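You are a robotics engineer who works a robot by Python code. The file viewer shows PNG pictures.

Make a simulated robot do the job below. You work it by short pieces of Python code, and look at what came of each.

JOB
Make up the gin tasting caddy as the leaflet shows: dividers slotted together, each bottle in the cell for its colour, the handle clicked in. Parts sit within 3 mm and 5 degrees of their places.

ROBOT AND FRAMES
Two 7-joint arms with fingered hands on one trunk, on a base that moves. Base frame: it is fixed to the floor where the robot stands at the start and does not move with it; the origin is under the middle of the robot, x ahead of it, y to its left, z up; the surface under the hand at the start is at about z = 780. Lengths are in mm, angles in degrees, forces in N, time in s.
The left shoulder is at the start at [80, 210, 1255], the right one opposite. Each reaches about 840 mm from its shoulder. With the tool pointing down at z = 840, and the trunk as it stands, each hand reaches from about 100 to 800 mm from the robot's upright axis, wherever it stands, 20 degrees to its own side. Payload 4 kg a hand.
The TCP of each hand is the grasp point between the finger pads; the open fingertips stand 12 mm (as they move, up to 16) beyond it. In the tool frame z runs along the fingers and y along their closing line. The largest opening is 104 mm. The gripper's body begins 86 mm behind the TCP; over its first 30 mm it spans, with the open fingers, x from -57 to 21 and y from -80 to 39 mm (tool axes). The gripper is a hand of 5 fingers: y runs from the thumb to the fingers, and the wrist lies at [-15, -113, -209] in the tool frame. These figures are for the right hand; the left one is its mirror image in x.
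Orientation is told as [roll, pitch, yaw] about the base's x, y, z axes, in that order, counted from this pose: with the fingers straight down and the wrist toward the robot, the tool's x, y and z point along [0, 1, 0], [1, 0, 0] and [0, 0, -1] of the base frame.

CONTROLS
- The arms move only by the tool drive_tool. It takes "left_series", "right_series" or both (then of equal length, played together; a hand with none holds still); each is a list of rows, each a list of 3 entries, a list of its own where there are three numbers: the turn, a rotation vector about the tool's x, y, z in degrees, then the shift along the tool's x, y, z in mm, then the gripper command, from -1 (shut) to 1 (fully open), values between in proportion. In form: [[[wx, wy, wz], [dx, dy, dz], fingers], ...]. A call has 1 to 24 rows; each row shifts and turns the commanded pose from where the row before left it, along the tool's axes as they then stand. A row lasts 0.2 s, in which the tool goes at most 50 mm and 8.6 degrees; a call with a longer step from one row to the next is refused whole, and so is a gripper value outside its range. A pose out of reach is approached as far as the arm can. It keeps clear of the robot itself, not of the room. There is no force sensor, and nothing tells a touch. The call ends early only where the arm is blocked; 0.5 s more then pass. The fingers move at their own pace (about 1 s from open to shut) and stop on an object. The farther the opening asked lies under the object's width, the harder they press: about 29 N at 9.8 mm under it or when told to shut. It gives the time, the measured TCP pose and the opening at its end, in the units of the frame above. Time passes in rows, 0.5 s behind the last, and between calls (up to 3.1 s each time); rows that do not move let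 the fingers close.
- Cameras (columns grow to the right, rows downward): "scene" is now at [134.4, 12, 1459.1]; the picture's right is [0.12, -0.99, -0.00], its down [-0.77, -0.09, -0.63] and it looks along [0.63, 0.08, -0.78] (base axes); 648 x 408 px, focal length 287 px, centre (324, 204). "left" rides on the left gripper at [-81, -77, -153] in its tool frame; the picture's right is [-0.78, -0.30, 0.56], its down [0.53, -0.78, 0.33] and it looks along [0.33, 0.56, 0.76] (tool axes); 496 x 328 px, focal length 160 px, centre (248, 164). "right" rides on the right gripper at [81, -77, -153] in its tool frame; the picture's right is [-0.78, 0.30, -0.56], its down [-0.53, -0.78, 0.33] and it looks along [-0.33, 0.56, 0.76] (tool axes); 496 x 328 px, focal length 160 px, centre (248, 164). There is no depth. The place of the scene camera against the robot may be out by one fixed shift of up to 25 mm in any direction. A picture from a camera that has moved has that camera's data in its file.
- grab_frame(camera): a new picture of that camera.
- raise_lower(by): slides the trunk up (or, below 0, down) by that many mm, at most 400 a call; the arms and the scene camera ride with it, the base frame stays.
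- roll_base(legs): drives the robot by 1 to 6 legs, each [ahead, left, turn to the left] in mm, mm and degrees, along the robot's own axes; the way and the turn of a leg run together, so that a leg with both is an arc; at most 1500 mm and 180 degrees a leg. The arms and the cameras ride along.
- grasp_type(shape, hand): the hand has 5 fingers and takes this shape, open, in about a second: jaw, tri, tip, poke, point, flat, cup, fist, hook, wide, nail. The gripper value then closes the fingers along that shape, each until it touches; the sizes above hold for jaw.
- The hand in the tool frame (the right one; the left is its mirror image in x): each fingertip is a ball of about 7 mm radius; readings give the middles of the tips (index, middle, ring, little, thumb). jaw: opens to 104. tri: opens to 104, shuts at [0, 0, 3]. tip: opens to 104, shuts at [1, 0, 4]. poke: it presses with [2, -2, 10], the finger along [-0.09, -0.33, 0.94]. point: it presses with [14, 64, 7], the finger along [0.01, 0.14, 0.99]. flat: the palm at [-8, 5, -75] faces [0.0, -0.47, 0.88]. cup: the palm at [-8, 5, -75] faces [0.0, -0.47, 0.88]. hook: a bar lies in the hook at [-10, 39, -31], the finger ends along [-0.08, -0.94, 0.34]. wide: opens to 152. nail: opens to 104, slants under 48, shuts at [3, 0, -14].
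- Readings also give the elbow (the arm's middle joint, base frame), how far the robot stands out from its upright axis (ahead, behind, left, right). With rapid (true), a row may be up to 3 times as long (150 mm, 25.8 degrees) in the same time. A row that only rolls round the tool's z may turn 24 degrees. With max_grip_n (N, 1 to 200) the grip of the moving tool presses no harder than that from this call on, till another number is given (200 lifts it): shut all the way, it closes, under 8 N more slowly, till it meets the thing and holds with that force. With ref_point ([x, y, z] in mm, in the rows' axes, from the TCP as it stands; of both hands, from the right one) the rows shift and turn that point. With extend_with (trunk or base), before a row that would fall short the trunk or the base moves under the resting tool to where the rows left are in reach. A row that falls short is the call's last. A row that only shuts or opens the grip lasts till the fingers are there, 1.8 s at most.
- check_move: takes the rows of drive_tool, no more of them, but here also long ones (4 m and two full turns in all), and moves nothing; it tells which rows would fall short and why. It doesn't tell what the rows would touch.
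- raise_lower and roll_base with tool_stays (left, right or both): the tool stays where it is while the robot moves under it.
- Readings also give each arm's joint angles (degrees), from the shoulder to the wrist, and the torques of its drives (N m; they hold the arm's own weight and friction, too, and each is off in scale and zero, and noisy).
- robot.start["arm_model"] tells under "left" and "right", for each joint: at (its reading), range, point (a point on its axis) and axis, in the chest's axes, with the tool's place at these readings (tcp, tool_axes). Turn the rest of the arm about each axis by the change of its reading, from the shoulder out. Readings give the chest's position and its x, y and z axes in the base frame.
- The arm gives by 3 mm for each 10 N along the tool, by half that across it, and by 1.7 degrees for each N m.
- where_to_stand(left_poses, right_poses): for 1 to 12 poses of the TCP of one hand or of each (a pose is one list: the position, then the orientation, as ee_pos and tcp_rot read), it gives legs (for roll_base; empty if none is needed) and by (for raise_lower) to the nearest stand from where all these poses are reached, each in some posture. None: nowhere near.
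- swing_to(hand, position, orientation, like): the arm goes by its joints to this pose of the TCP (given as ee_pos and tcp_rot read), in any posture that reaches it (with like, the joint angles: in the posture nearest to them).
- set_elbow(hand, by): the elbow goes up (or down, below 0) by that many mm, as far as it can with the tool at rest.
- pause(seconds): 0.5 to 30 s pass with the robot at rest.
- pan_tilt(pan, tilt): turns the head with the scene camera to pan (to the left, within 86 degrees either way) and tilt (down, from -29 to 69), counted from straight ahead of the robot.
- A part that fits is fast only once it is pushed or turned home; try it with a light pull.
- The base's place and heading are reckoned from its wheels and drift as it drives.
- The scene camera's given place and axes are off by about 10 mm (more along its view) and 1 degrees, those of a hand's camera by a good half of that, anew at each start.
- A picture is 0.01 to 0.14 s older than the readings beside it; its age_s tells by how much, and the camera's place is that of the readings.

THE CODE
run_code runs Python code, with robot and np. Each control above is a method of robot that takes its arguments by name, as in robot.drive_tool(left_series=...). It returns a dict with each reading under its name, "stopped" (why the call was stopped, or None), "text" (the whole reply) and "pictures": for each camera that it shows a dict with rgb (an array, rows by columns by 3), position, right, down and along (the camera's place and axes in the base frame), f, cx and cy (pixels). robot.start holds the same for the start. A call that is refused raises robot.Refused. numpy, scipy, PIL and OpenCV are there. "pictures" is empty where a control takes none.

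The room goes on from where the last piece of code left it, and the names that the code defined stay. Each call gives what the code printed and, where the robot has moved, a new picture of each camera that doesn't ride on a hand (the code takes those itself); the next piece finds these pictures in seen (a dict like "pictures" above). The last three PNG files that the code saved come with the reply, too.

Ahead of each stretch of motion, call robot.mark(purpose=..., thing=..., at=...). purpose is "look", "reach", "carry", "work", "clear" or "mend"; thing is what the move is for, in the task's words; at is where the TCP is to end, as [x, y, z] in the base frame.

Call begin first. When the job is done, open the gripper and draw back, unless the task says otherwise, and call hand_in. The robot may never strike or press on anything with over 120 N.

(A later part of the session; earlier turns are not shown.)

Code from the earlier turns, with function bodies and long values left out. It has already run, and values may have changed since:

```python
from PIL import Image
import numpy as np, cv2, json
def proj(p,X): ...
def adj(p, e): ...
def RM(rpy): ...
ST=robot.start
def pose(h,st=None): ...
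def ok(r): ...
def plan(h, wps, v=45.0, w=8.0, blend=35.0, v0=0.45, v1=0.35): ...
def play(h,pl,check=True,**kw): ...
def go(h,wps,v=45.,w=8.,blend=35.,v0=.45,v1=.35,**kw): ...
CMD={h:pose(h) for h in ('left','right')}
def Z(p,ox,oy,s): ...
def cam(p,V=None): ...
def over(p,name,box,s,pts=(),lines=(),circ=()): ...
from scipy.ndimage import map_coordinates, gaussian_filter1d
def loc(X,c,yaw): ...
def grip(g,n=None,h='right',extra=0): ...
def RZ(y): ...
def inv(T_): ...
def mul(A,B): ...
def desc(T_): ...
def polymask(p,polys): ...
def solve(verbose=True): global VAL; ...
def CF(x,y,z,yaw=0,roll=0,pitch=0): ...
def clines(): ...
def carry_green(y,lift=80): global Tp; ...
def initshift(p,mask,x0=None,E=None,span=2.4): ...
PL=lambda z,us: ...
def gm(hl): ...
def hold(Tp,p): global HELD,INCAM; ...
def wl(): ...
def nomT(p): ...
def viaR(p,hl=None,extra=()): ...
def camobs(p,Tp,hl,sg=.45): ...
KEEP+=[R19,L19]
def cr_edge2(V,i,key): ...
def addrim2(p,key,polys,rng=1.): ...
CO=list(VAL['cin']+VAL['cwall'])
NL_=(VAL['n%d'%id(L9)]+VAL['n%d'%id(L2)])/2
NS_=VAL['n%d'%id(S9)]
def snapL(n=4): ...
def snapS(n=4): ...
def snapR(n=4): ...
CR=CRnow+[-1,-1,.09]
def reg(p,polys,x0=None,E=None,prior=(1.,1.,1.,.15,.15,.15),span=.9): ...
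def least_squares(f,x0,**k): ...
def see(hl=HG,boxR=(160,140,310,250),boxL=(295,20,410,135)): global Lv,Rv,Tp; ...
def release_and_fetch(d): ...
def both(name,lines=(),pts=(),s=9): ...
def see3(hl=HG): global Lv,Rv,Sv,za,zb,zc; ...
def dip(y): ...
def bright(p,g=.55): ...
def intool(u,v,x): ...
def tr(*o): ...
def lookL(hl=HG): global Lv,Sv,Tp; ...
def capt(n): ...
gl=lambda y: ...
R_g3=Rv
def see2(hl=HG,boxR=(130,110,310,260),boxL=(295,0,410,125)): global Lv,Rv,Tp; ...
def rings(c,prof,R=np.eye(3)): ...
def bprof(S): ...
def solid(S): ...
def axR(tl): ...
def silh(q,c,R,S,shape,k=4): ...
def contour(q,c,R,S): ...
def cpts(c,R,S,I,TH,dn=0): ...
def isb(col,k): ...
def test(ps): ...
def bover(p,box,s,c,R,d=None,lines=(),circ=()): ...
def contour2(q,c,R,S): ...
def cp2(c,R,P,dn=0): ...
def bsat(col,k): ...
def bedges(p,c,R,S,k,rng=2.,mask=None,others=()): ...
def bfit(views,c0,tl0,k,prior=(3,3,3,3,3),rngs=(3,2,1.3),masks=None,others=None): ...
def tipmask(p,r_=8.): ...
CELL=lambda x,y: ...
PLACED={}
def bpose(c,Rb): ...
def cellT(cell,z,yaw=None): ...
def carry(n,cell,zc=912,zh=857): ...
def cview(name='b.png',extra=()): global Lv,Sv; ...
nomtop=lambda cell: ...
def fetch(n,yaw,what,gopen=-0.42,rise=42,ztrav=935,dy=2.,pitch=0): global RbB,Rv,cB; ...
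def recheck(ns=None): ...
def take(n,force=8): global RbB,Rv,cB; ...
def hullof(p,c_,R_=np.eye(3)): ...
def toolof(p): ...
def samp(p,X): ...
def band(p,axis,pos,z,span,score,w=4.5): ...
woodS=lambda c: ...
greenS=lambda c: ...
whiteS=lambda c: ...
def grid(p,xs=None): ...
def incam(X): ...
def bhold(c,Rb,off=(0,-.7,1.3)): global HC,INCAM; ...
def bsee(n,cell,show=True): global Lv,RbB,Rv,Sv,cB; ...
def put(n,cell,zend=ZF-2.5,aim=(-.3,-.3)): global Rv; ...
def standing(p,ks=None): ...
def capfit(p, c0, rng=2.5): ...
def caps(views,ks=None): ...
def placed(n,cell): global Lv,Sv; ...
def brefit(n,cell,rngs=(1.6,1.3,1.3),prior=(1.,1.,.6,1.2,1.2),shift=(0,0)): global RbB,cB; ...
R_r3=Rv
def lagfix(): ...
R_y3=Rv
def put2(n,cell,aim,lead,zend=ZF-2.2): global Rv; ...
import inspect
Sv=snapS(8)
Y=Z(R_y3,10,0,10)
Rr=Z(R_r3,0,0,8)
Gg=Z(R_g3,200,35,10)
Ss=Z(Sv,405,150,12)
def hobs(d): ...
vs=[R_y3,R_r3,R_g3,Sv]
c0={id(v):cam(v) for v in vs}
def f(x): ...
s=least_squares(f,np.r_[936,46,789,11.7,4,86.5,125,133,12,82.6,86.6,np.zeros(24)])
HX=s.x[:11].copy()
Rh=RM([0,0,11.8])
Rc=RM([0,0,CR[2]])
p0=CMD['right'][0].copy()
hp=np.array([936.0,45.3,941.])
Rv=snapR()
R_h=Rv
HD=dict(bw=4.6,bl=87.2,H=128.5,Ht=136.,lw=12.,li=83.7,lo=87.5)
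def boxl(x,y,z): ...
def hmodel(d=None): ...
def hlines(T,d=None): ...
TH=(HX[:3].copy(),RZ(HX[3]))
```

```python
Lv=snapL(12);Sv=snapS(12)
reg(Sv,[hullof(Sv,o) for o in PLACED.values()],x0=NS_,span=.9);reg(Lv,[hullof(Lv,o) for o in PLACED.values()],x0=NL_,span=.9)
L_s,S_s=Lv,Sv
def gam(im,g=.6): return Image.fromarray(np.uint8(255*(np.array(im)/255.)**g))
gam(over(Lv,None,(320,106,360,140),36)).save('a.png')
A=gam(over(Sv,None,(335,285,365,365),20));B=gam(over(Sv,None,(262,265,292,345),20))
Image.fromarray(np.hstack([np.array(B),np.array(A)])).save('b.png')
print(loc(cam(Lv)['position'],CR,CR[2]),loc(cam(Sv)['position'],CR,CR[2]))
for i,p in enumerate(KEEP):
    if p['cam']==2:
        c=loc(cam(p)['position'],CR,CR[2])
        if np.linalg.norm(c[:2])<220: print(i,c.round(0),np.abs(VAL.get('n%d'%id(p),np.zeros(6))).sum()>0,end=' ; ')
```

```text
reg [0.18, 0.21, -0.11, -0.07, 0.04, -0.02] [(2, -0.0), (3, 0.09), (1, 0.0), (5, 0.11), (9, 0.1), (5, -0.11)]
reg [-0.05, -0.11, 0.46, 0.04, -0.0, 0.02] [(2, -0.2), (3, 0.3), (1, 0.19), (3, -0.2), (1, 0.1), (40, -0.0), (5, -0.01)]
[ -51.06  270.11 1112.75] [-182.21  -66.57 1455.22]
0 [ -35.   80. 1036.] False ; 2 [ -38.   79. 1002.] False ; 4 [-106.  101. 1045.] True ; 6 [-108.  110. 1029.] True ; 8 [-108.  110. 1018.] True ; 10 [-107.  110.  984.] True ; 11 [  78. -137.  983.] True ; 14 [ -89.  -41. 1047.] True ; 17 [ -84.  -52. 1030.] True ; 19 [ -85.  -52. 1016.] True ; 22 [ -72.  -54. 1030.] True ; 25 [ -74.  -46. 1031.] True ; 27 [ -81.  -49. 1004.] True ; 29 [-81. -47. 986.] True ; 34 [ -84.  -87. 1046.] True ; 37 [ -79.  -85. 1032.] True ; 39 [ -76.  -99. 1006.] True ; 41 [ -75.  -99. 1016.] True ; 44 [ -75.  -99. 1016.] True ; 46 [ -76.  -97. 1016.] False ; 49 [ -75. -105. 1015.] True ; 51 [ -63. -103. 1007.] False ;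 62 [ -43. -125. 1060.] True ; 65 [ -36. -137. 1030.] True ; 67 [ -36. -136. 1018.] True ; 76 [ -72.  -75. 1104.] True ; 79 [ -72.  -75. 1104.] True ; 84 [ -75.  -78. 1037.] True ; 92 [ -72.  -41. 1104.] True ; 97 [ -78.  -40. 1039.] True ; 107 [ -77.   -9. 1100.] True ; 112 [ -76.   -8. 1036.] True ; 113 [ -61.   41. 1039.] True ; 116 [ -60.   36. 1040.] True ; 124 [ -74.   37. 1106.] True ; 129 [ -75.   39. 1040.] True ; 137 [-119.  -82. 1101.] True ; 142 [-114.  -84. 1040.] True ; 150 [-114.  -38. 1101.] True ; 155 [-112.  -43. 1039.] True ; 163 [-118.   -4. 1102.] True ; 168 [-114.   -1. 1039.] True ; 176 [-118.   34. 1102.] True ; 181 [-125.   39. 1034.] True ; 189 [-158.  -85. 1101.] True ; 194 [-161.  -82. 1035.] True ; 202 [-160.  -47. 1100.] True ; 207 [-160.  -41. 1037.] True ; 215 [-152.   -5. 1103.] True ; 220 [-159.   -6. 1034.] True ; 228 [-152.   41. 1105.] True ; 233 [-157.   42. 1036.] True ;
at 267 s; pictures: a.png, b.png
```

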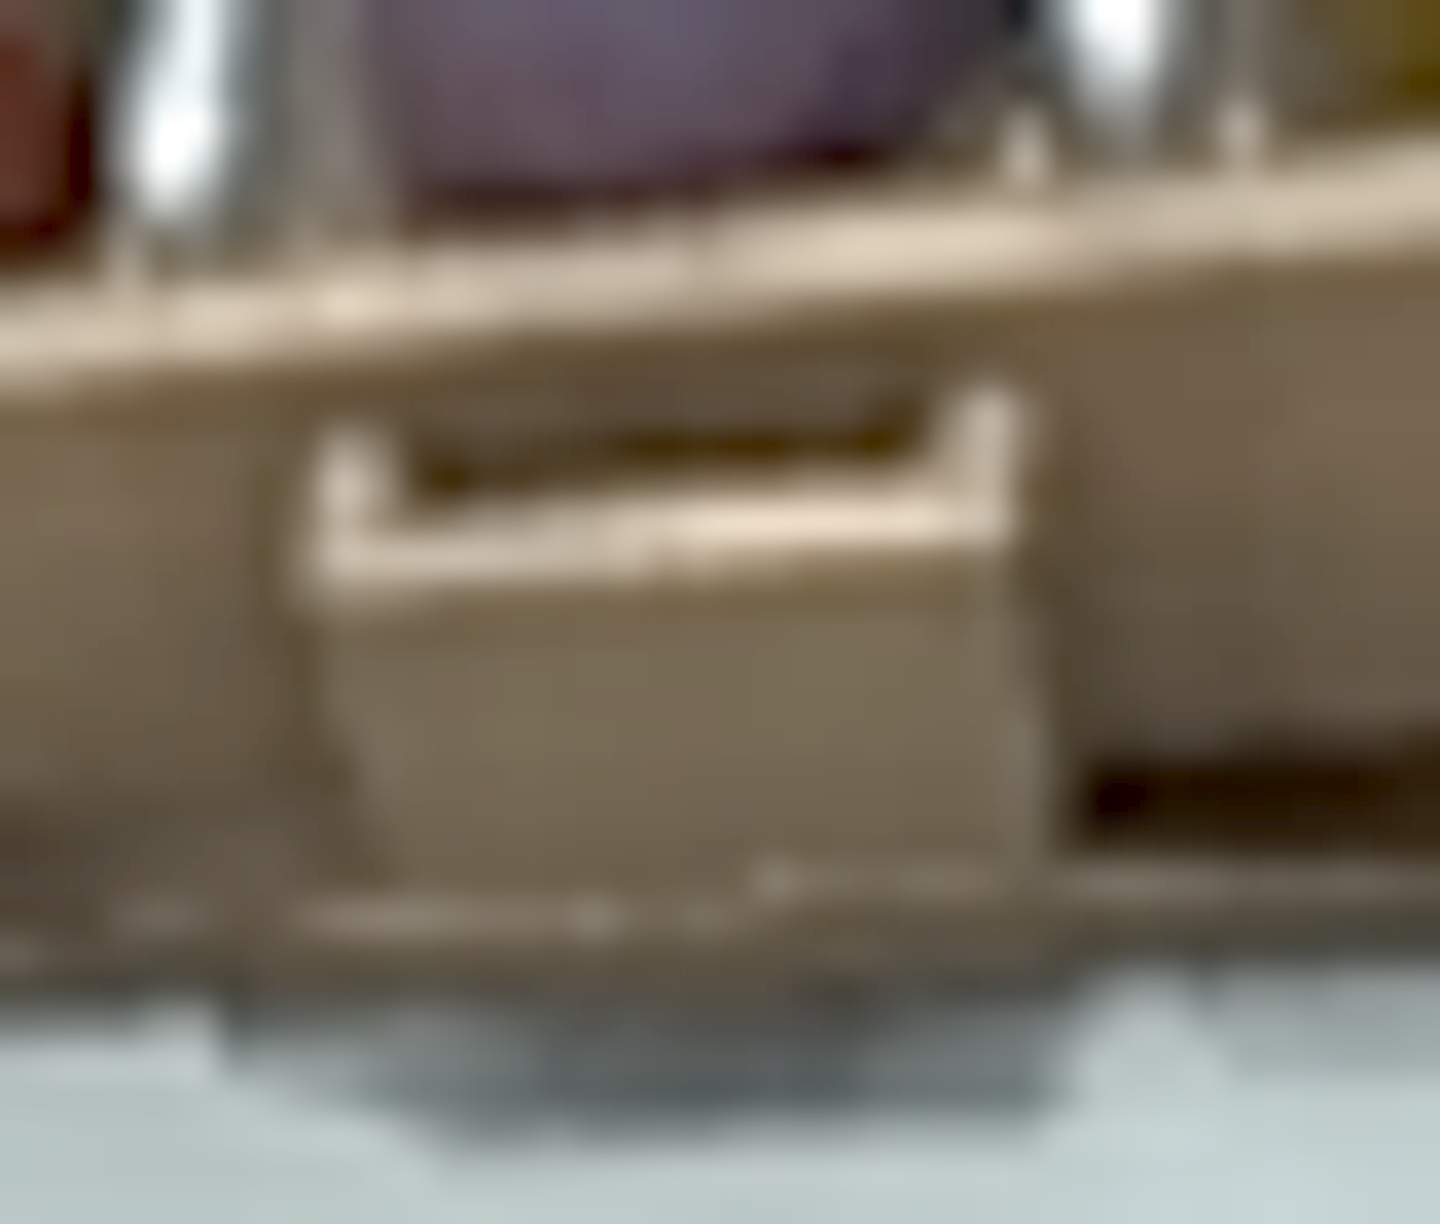

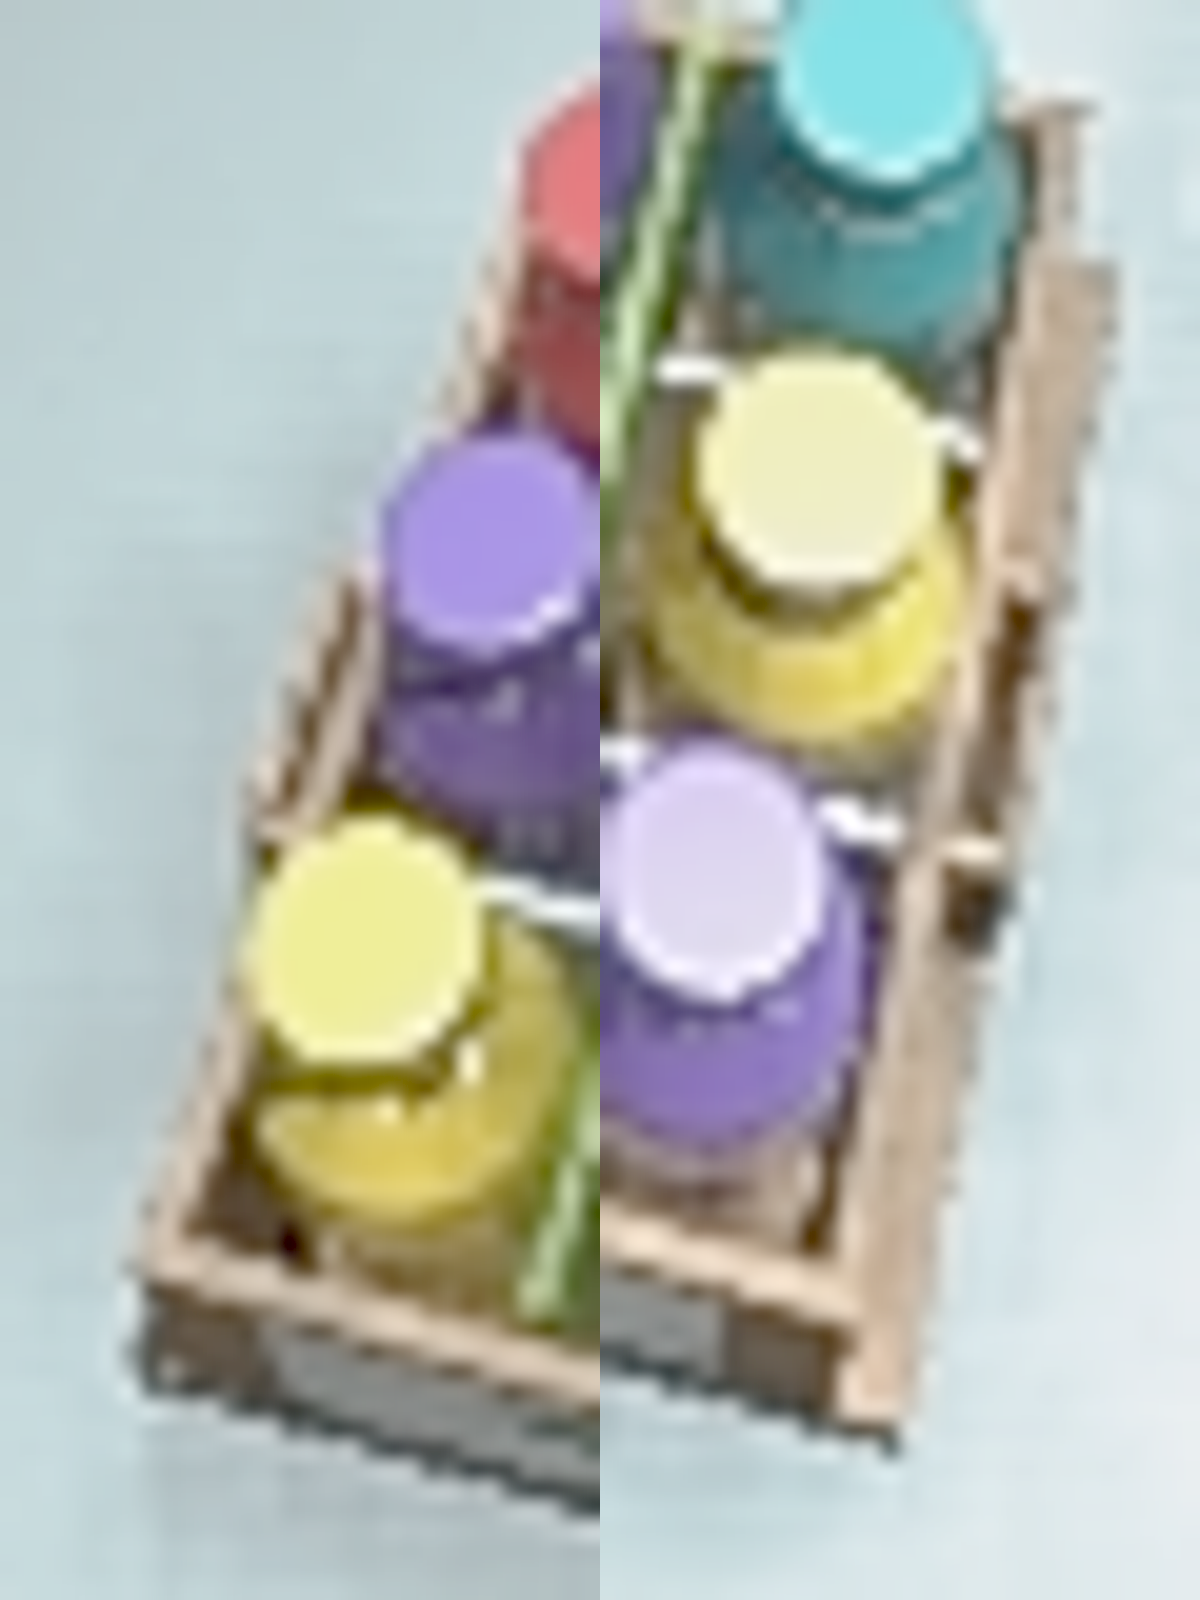

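```python
SK=dict(xi=12.8,xo=15.6,yi=88.2,yo=91.,z=826.)
def slines(k=None):
    k=k or SK;L=[]
    for s_ in(1,-1):
        for a,b in((k['xi'],k['yi']),(k['xo'],k['yo'])):
            L.append(np.array([CF(x,s_*y,k['z'])[0] for x,y in[(a,CO[1]),(a,b),(-a,b),(-a,CO[1])]]))
    return L
def crop(p,X,r,s,lines=(),g=.6):
    u=proj(cam(p),[X])[0].round().astype(int)
    return np.array(gam(over(p,None,(u[0]-r,u[1]-r,u[0]+r,u[1]+r),s,lines=lines),g))
XR=CF(0,-86,826)[0];XL=CF(0,86,826)[0]
Image.fromarray(np.vstack([np.hstack([crop(KEEP[i],XR,20,16,l) for i in(84,142,194)]) for l in((),slines()+clines())])).save('a.png')
Image.fromarray(np.vstack([np.hstack([crop(p,X,16,20,l) for p,X in((L_s,XL),(S_s,XL),(S_s,XR))]) for l in((),slines()+clines())])).save('b.png')
Image.fromarray(np.vstack([np.hstack([crop(KEEP[i],X,24,13,l) for i,X in((2,XL),(10,XL),(67,XR))]) for l in((),slines()+clines())])).save('c.png')
```

```text
at 267 s; pictures: a.png, b.png, c.png
```

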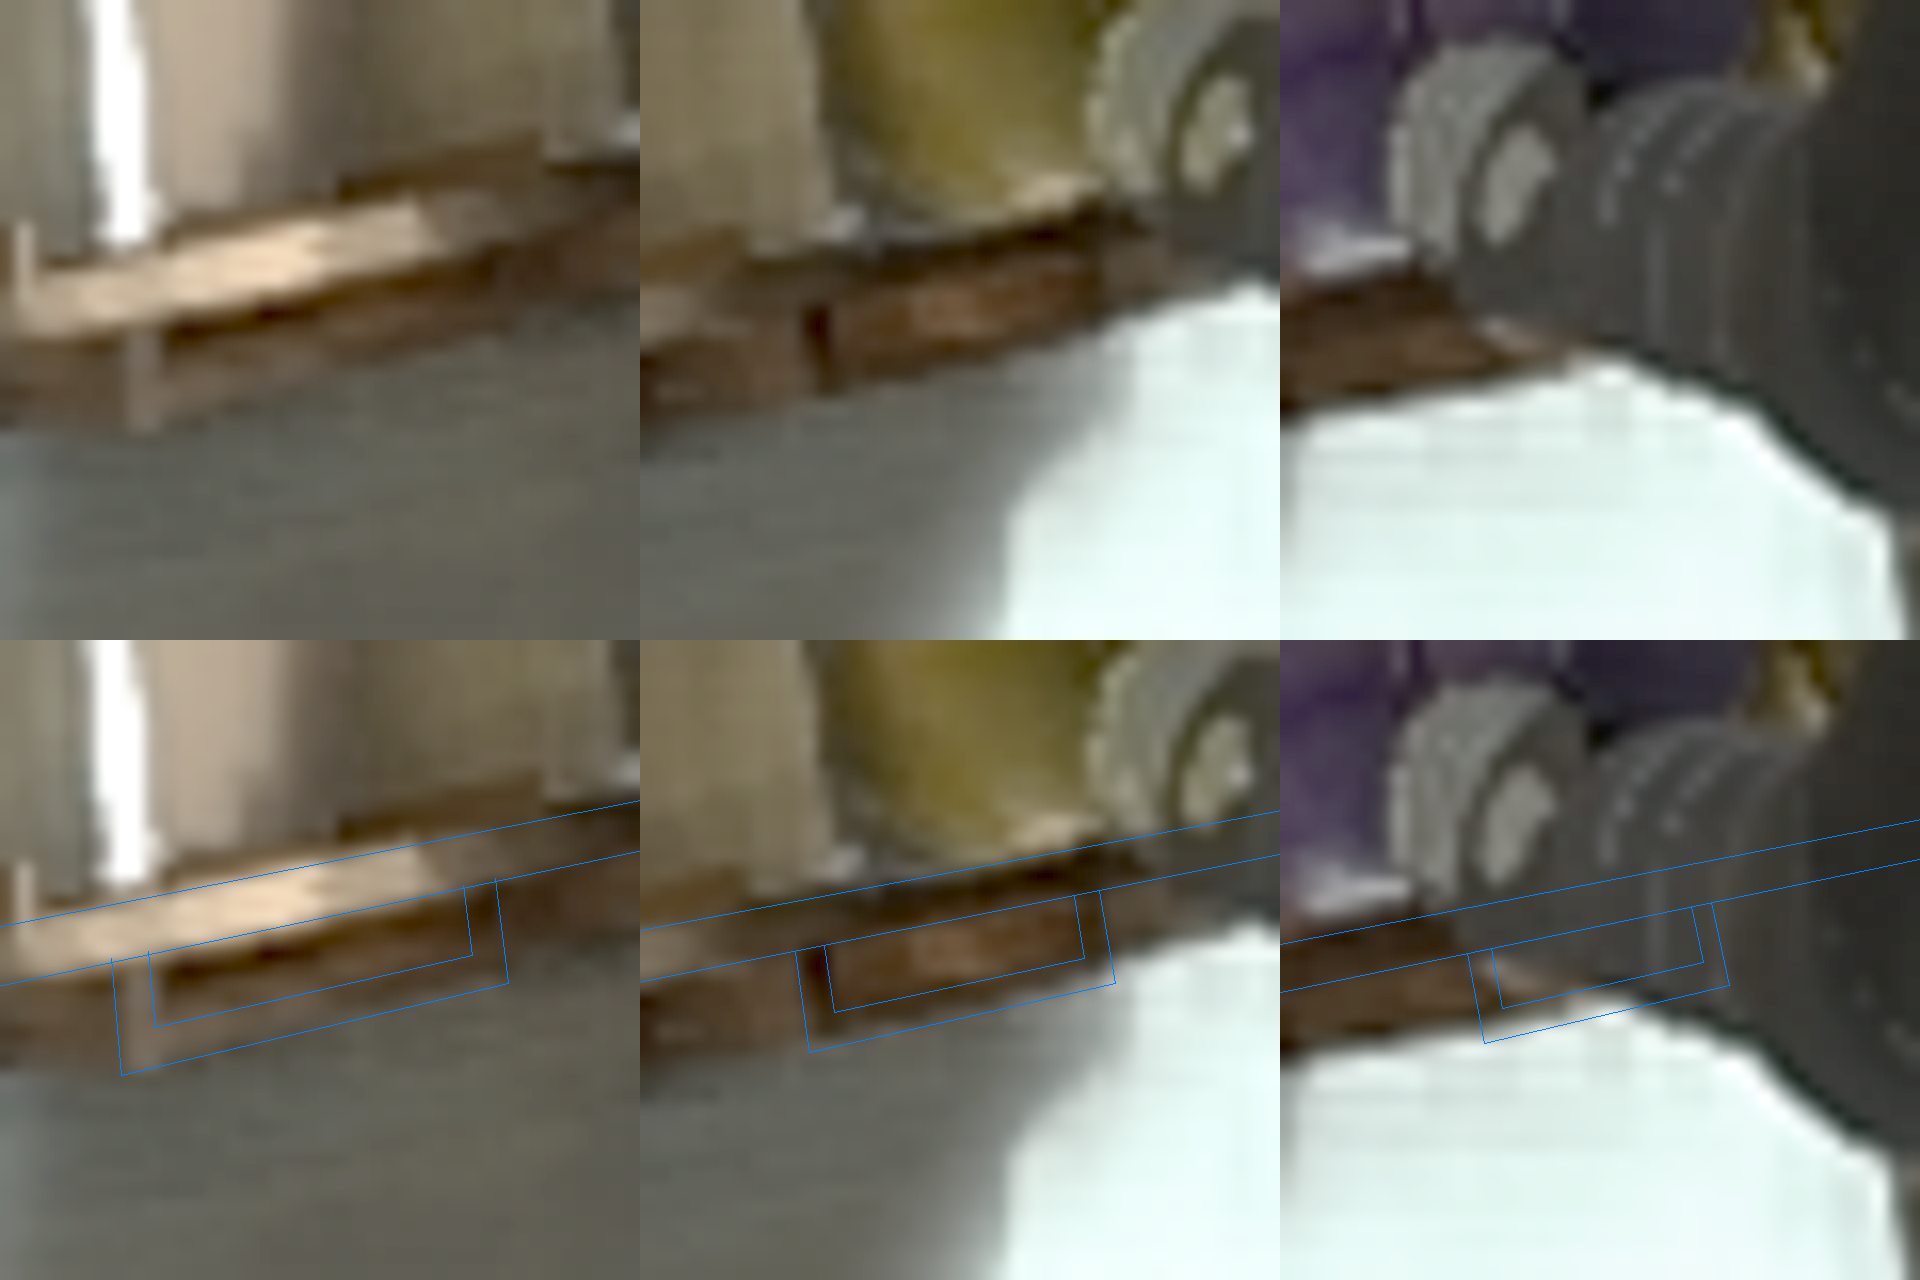

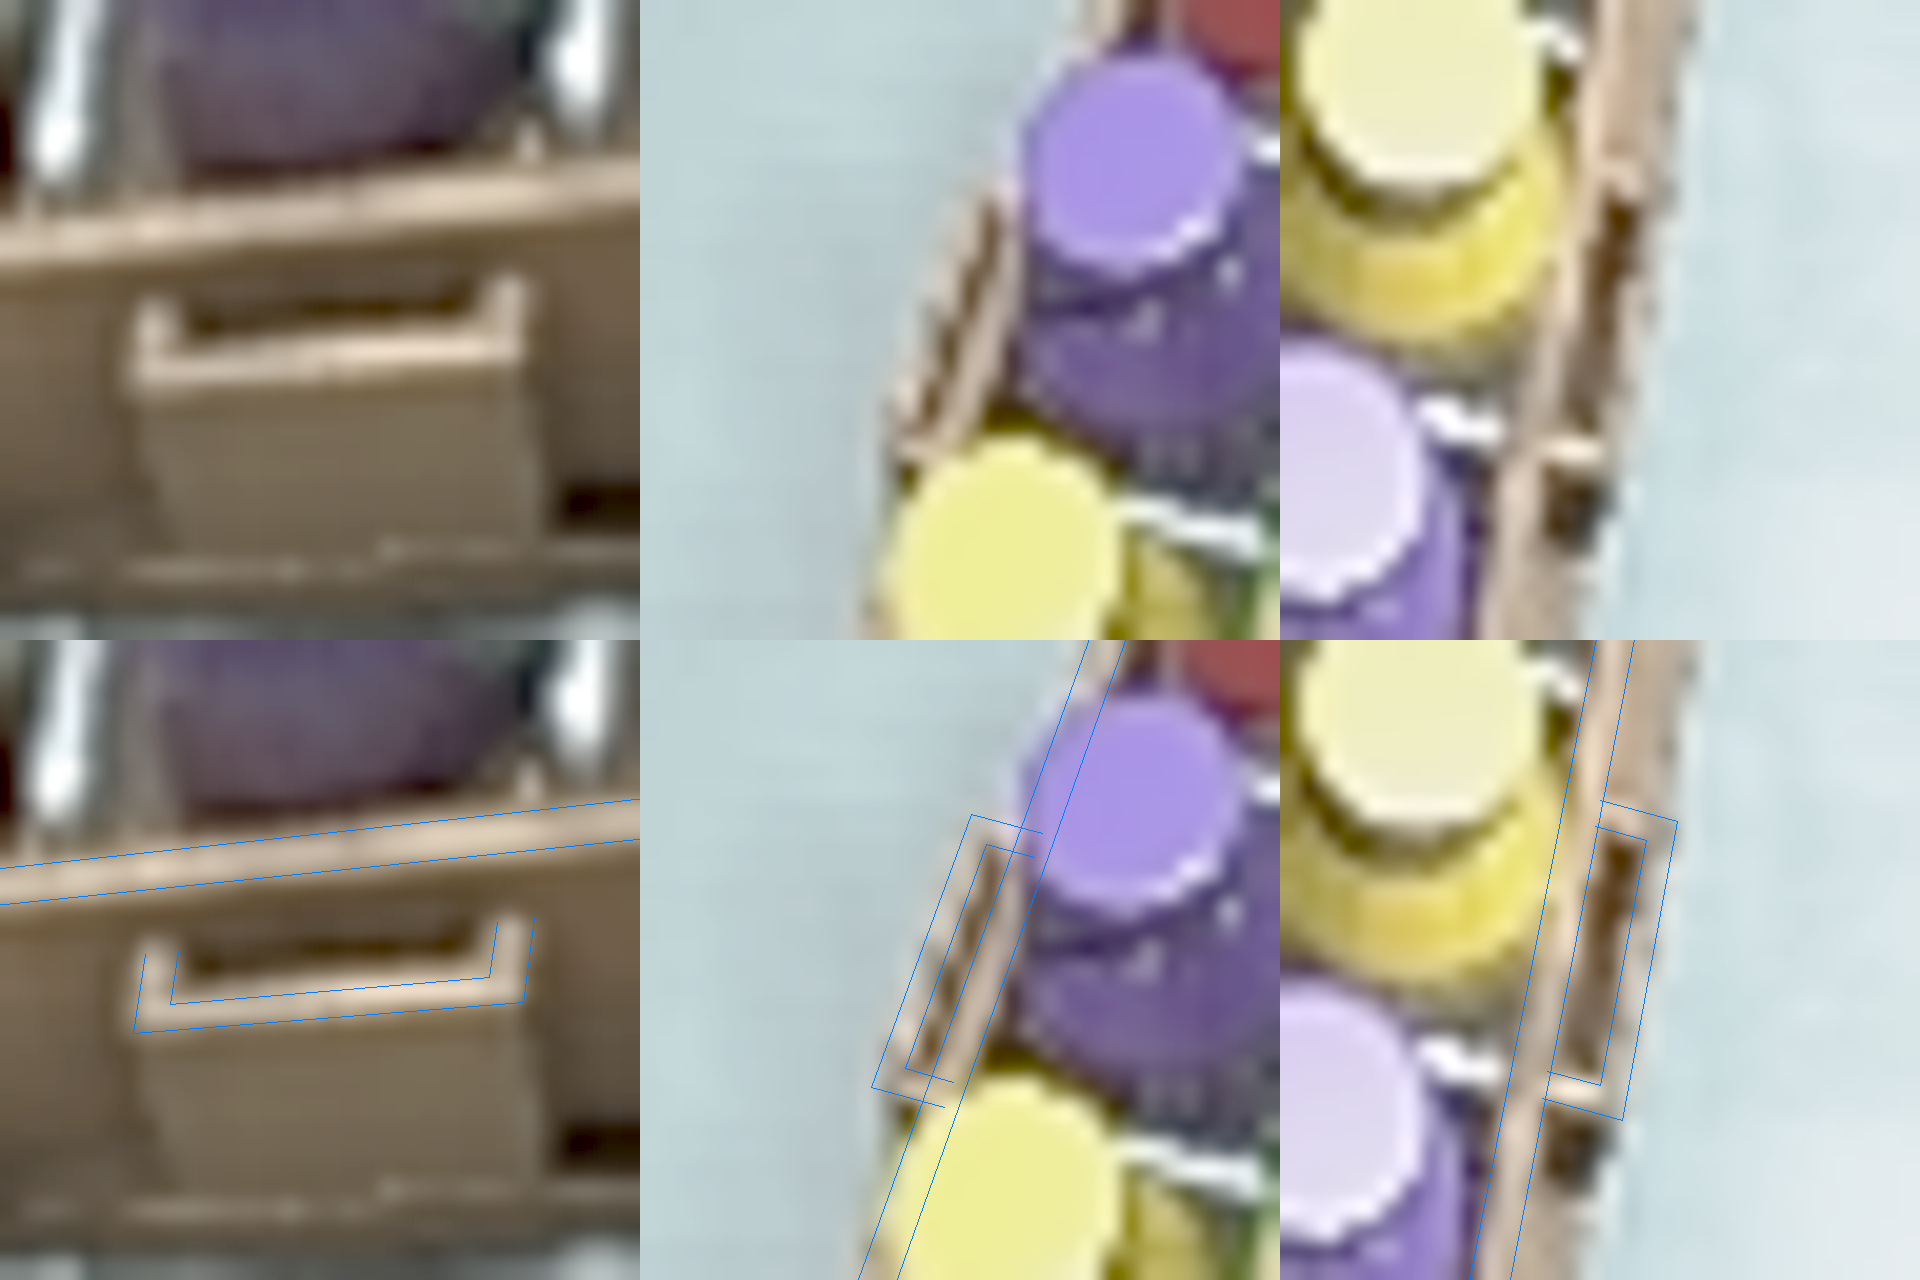

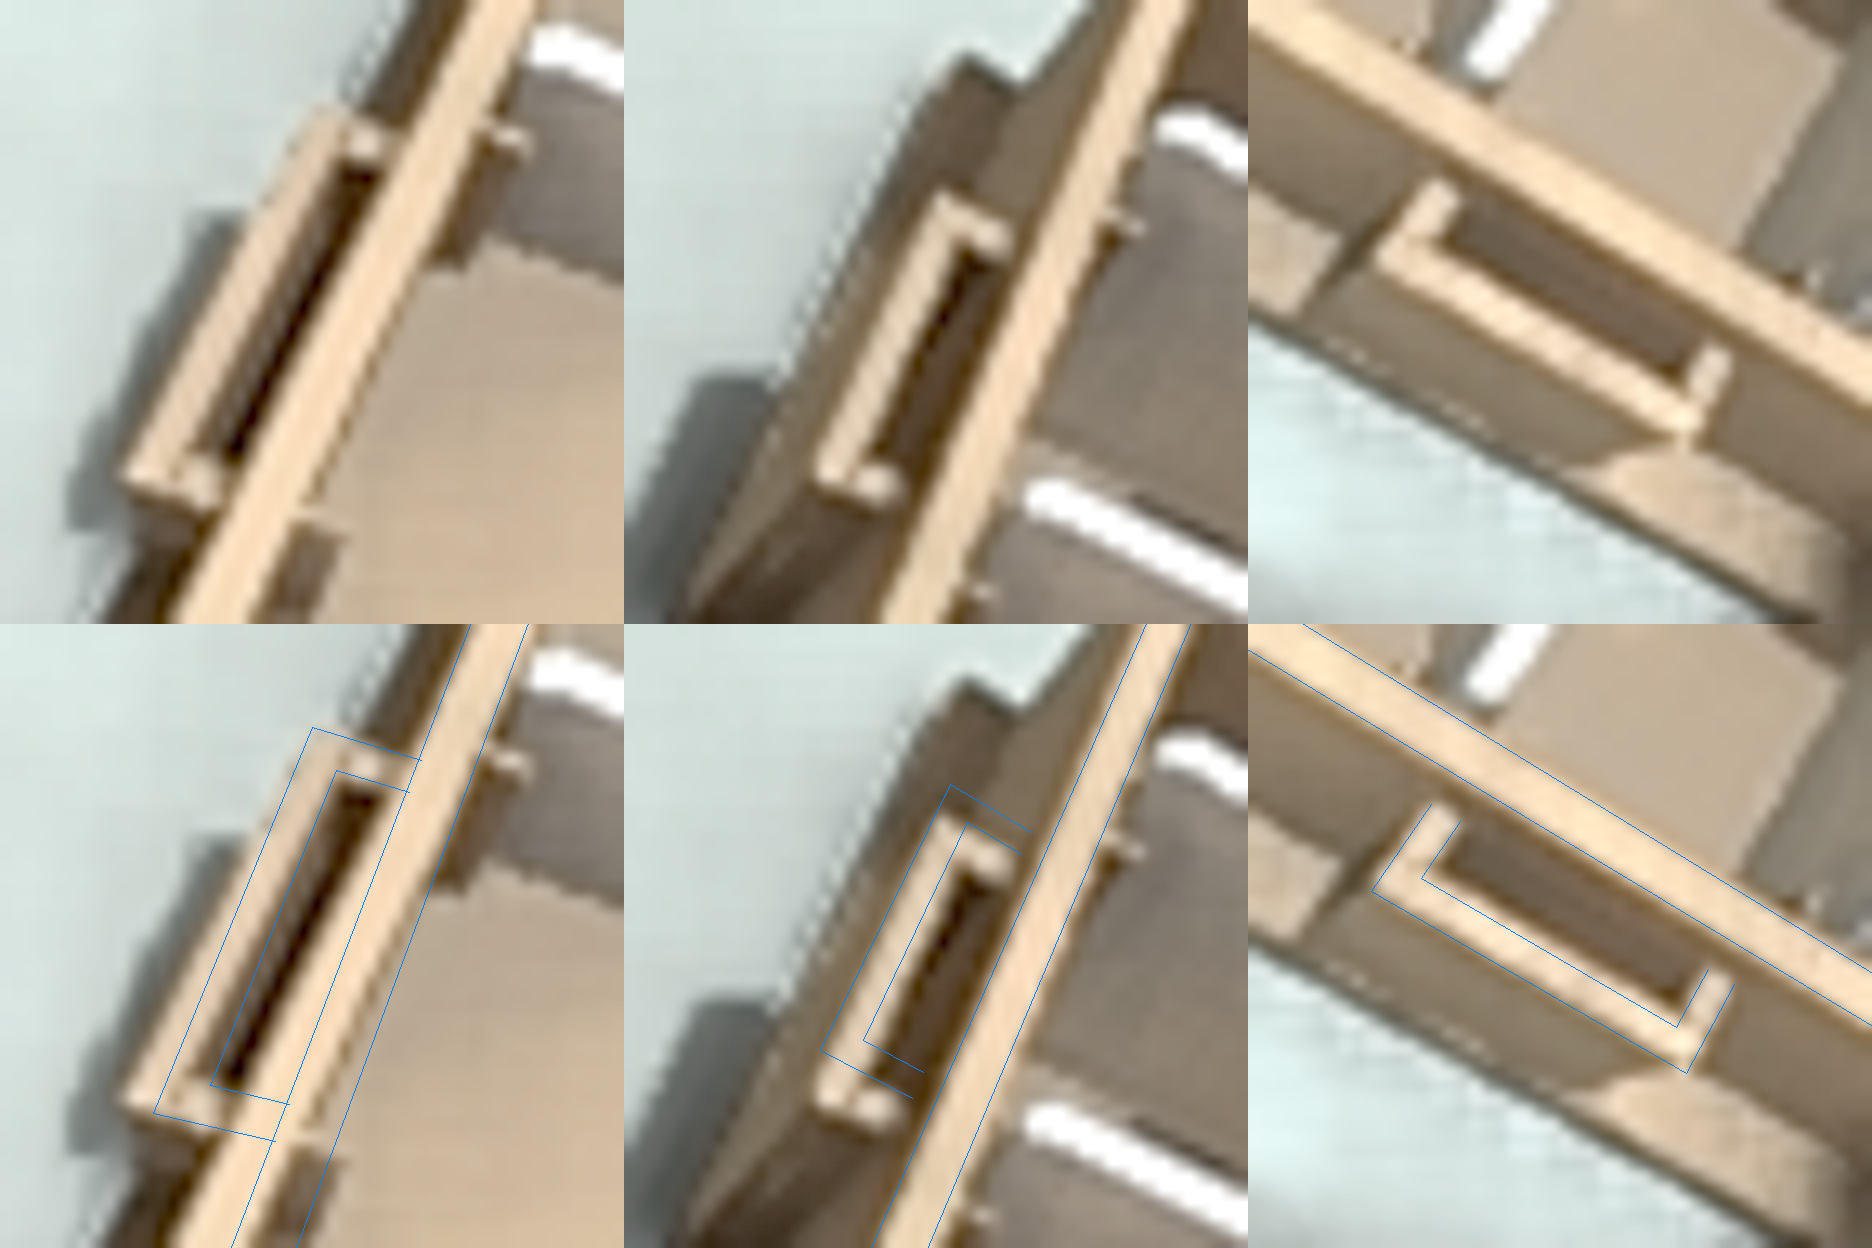

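```python
def hboxes(d): return [np.array(b,float) for b in([(-d['bw'],-d['bl'],d['H']),(d['bw'],d['bl'],d['Ht'])],[(-d['lw'],d['li'],0),(d['lw'],d['lo'],d['H'])],[(-d['lw'],-d['lo'],0),(d['lw'],-d['li'],d['H'])])]
def hidden(o,X,boxes,eps=.15):
    dd=X-o;h=np.zeros(len(X),bool)
    for lo,hi in boxes:
        t1=(lo+eps-o)/dd;t2=(hi-eps-o)/dd;a=np.minimum(t1,t2).max(1);b=np.maximum(t1,t2).min(1);h|=(a<b)&(a<1)&(b>0)
    return h
def hsamples(p,T,d,mask=None,occ=None,step=2.,gap=1.7):
    q=cam(p);o=(q['position']-T[0])@T[1];M=hmodel(d);S=[]
    for i,(A,B) in enumerate(M):
        a,b=proj(q,T[0]+np.array([A,B])@T[1].T)
        if min((T[0]+np.array([A,B])@T[1].T-q['position'])@q['along'])<5: continue
        Lp=np.linalg.norm(b-a);n=max(3,int(min(Lp,400)/.5));s_=(np.arange(n)+.5)/n;X=A+(B-A)*s_[:,None];v=~hidden(o,X,hboxes(d));W=T[0]+X@T[1].T
        if occ is not None: v&=~occ(q['position'],W)
        U=proj(q,W);t=(b-a)/Lp
        ok_=v&(np.minimum(np.linalg.norm(U-a,axis=1),np.linalg.norm(U-b,axis=1))>1.2)
        S.append((i,U[v],U[ok_][::int(step/.5)],t))
    out=[];img=p['rgb'].astype(float);Hh,Ww=img.shape[:2]
    for i,Ua,U,t in S:
        oth=[x[1] for x in S if x[0]!=i and len(x[1]) and abs(x[3]@t)>.8]
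        oth=np.vstack(oth) if oth else np.zeros((0,2))
        for c in U:
            if not(3<c[0]<Ww-3 and 3<c[1]<Hh-3) or(mask is not None and mask[int(c[1]),int(c[0])]): continue
            if len(oth) and np.linalg.norm(oth-c,axis=1).min()<gap: continue
            out.append((i,c,t))
    return out
def efind(p,c,t,rng,thr=6):
    img=p['rgb'].astype(float);nn=np.array([-t[1],t[0]]);o=np.arange(-rng-1.5,rng+1.51,.1);inner=np.where(np.abs(o)<=rng)[0]
    xy=c+np.linspace(-1,1,5)[:,None,None]*t+o[None,:,None]*nn
    pr=np.stack([map_coordinates(img[...,k],[xy[...,1]-.5,xy[...,0]-.5],order=1).mean(0) for k in range(3)],1)
    d=np.linalg.norm(gaussian_filter1d(pr,4,axis=0,order=1),axis=1)*10;j=inner[np.argmax(d[inner])]
    return c+o[j]*nn if d[j]>thr and j not in(inner[0],inner[-1]) else None
def hdata(p,T,d,mask,occ,rng,thr=6,gap=1.7):
    o=[(i,efind(p,c,t,rng,thr)) for i,c,t in hsamples(p,T,d,mask,occ,gap=gap)];o=[x for x in o if x[1] is not None]
    return np.array([x[0] for x in o],int),np.array([x[1] for x in o]).reshape(-1,2)
def hres(q,T,d,D):
    I,U=D
    if len(I)==0: return np.zeros(0)
    M=hmodel(d)[I];a=proj(q,T[0]+M[:,0]@T[1].T);b=proj(q,T[0]+M[:,1]@T[1].T);t=(b-a)/np.linalg.norm(b-a,axis=1)[:,None]
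    return t[:,0]*(U[:,1]-a[:,1])-t[:,1]*(U[:,0]-a[:,0])
def handmask(p):
    return polymask(p,[np.array([(232,196),(242,160),(262,134),(298,122),(496,150),(496,328),(360,328),(330,222),(275,233),(256,226),(234,218)])])
mg=polymask(R_g3,[np.array([(205,118),(262,106),(300,122),(345,140),(372,158),(372,200),(205,200)])]);mr=None
vs=[R_y3,R_r3,R_g3,R_h];ms=[polymask(R_y3,[np.array([(62,112),(92,112),(92,138),(62,138)])]),polymask(R_r3,[np.array([(8,90),(48,98),(48,115),(8,115)]),np.array([(170,170),(190,170),(190,185),(170,185)])]),mg,handmask(R_h)]
keys=list(HD);x=np.r_[HX[:4],[HD[k] for k in keys],s.x[11:29],np.zeros(6)];x0=x.copy()
for rng in(1.3,1.,.8):
    for i,v in enumerate(vs): VAL['n%d'%id(v)]=x[11+6*i:17+6*i]
    Ds=[hdata(v,(x[:3],RZ(x[3])),dict(zip(keys,x[4:11])),m,None,rng) for v,m in zip(vs,ms)]
    def f(x):
        r=[]
        for i,v in enumerate(vs):
            VAL['n%d'%id(v)]=x[11+6*i:17+6*i];r.append(hres(cam(v),(x[:3],RZ(x[3])),dict(zip(keys,x[4:11])),Ds[i])/.35)
        return np.r_[np.concatenate(r),2*x[11:]/np.tile([.9,.9,.9,.2,.2,.2],4),(x[:11]-x0[:11])/5]
    s2=least_squares(f,x,loss='soft_l1');x=s2.x
f(x);print(x[:11],keys,[len(D[0]) for D in Ds],np.median(np.abs(s2.fun))*.35,'\n',np.sqrt(np.diag(np.linalg.inv(s2.jac.T@s2.jac)))[:11]);print(x[11:].reshape(4,6))
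d2=dict(zip(keys,x[4:11]));T2=(x[:3],RZ(x[3]))
over(R_y3,'a.png',(10,0,130,140),10,lines=hlines(T2,d2));over(R_r3,'b.png',(0,0,240,190),8,lines=hlines(T2,d2))
print('tool in handle',desc(mul(inv(T2),toolof(R_h))),(toolof(R_h)[0]-T2[0])@T2[1],(pose('right')[0]-T2[0])@T2[1])
```

```text
[936.21  45.45 786.33  11.37   5.04  87.17 128.47 135.43  11.89  83.97  87.55] ['bw', 'bl', 'H', 'Ht', 'lw', 'li', 'lo'] [175, 565, 261, 107] 0.09438687361134912 
 [0.52 0.51 1.04 0.09 0.03 0.33 0.61 0.63 0.05 0.31 0.31]
[[ 0.05  0.49 -0.08  0.12  0.2  -0.28]
 [-0.37  0.83  0.03 -0.01  0.04  0.  ]
 [ 0.71 -3.2   2.21 -0.35 -0.07 -0.15]
 [-0.12 -0.34 -0.68  0.03  0.02 -0.01]]
tool in handle ([-2.03, -3.86, 155.28], [179.82, -0.41, 90.42]) [ -2.03  -3.86 155.28] [ -0.32  -5.09 155.17]
at 267 s; pictures: a.png, b.png
```

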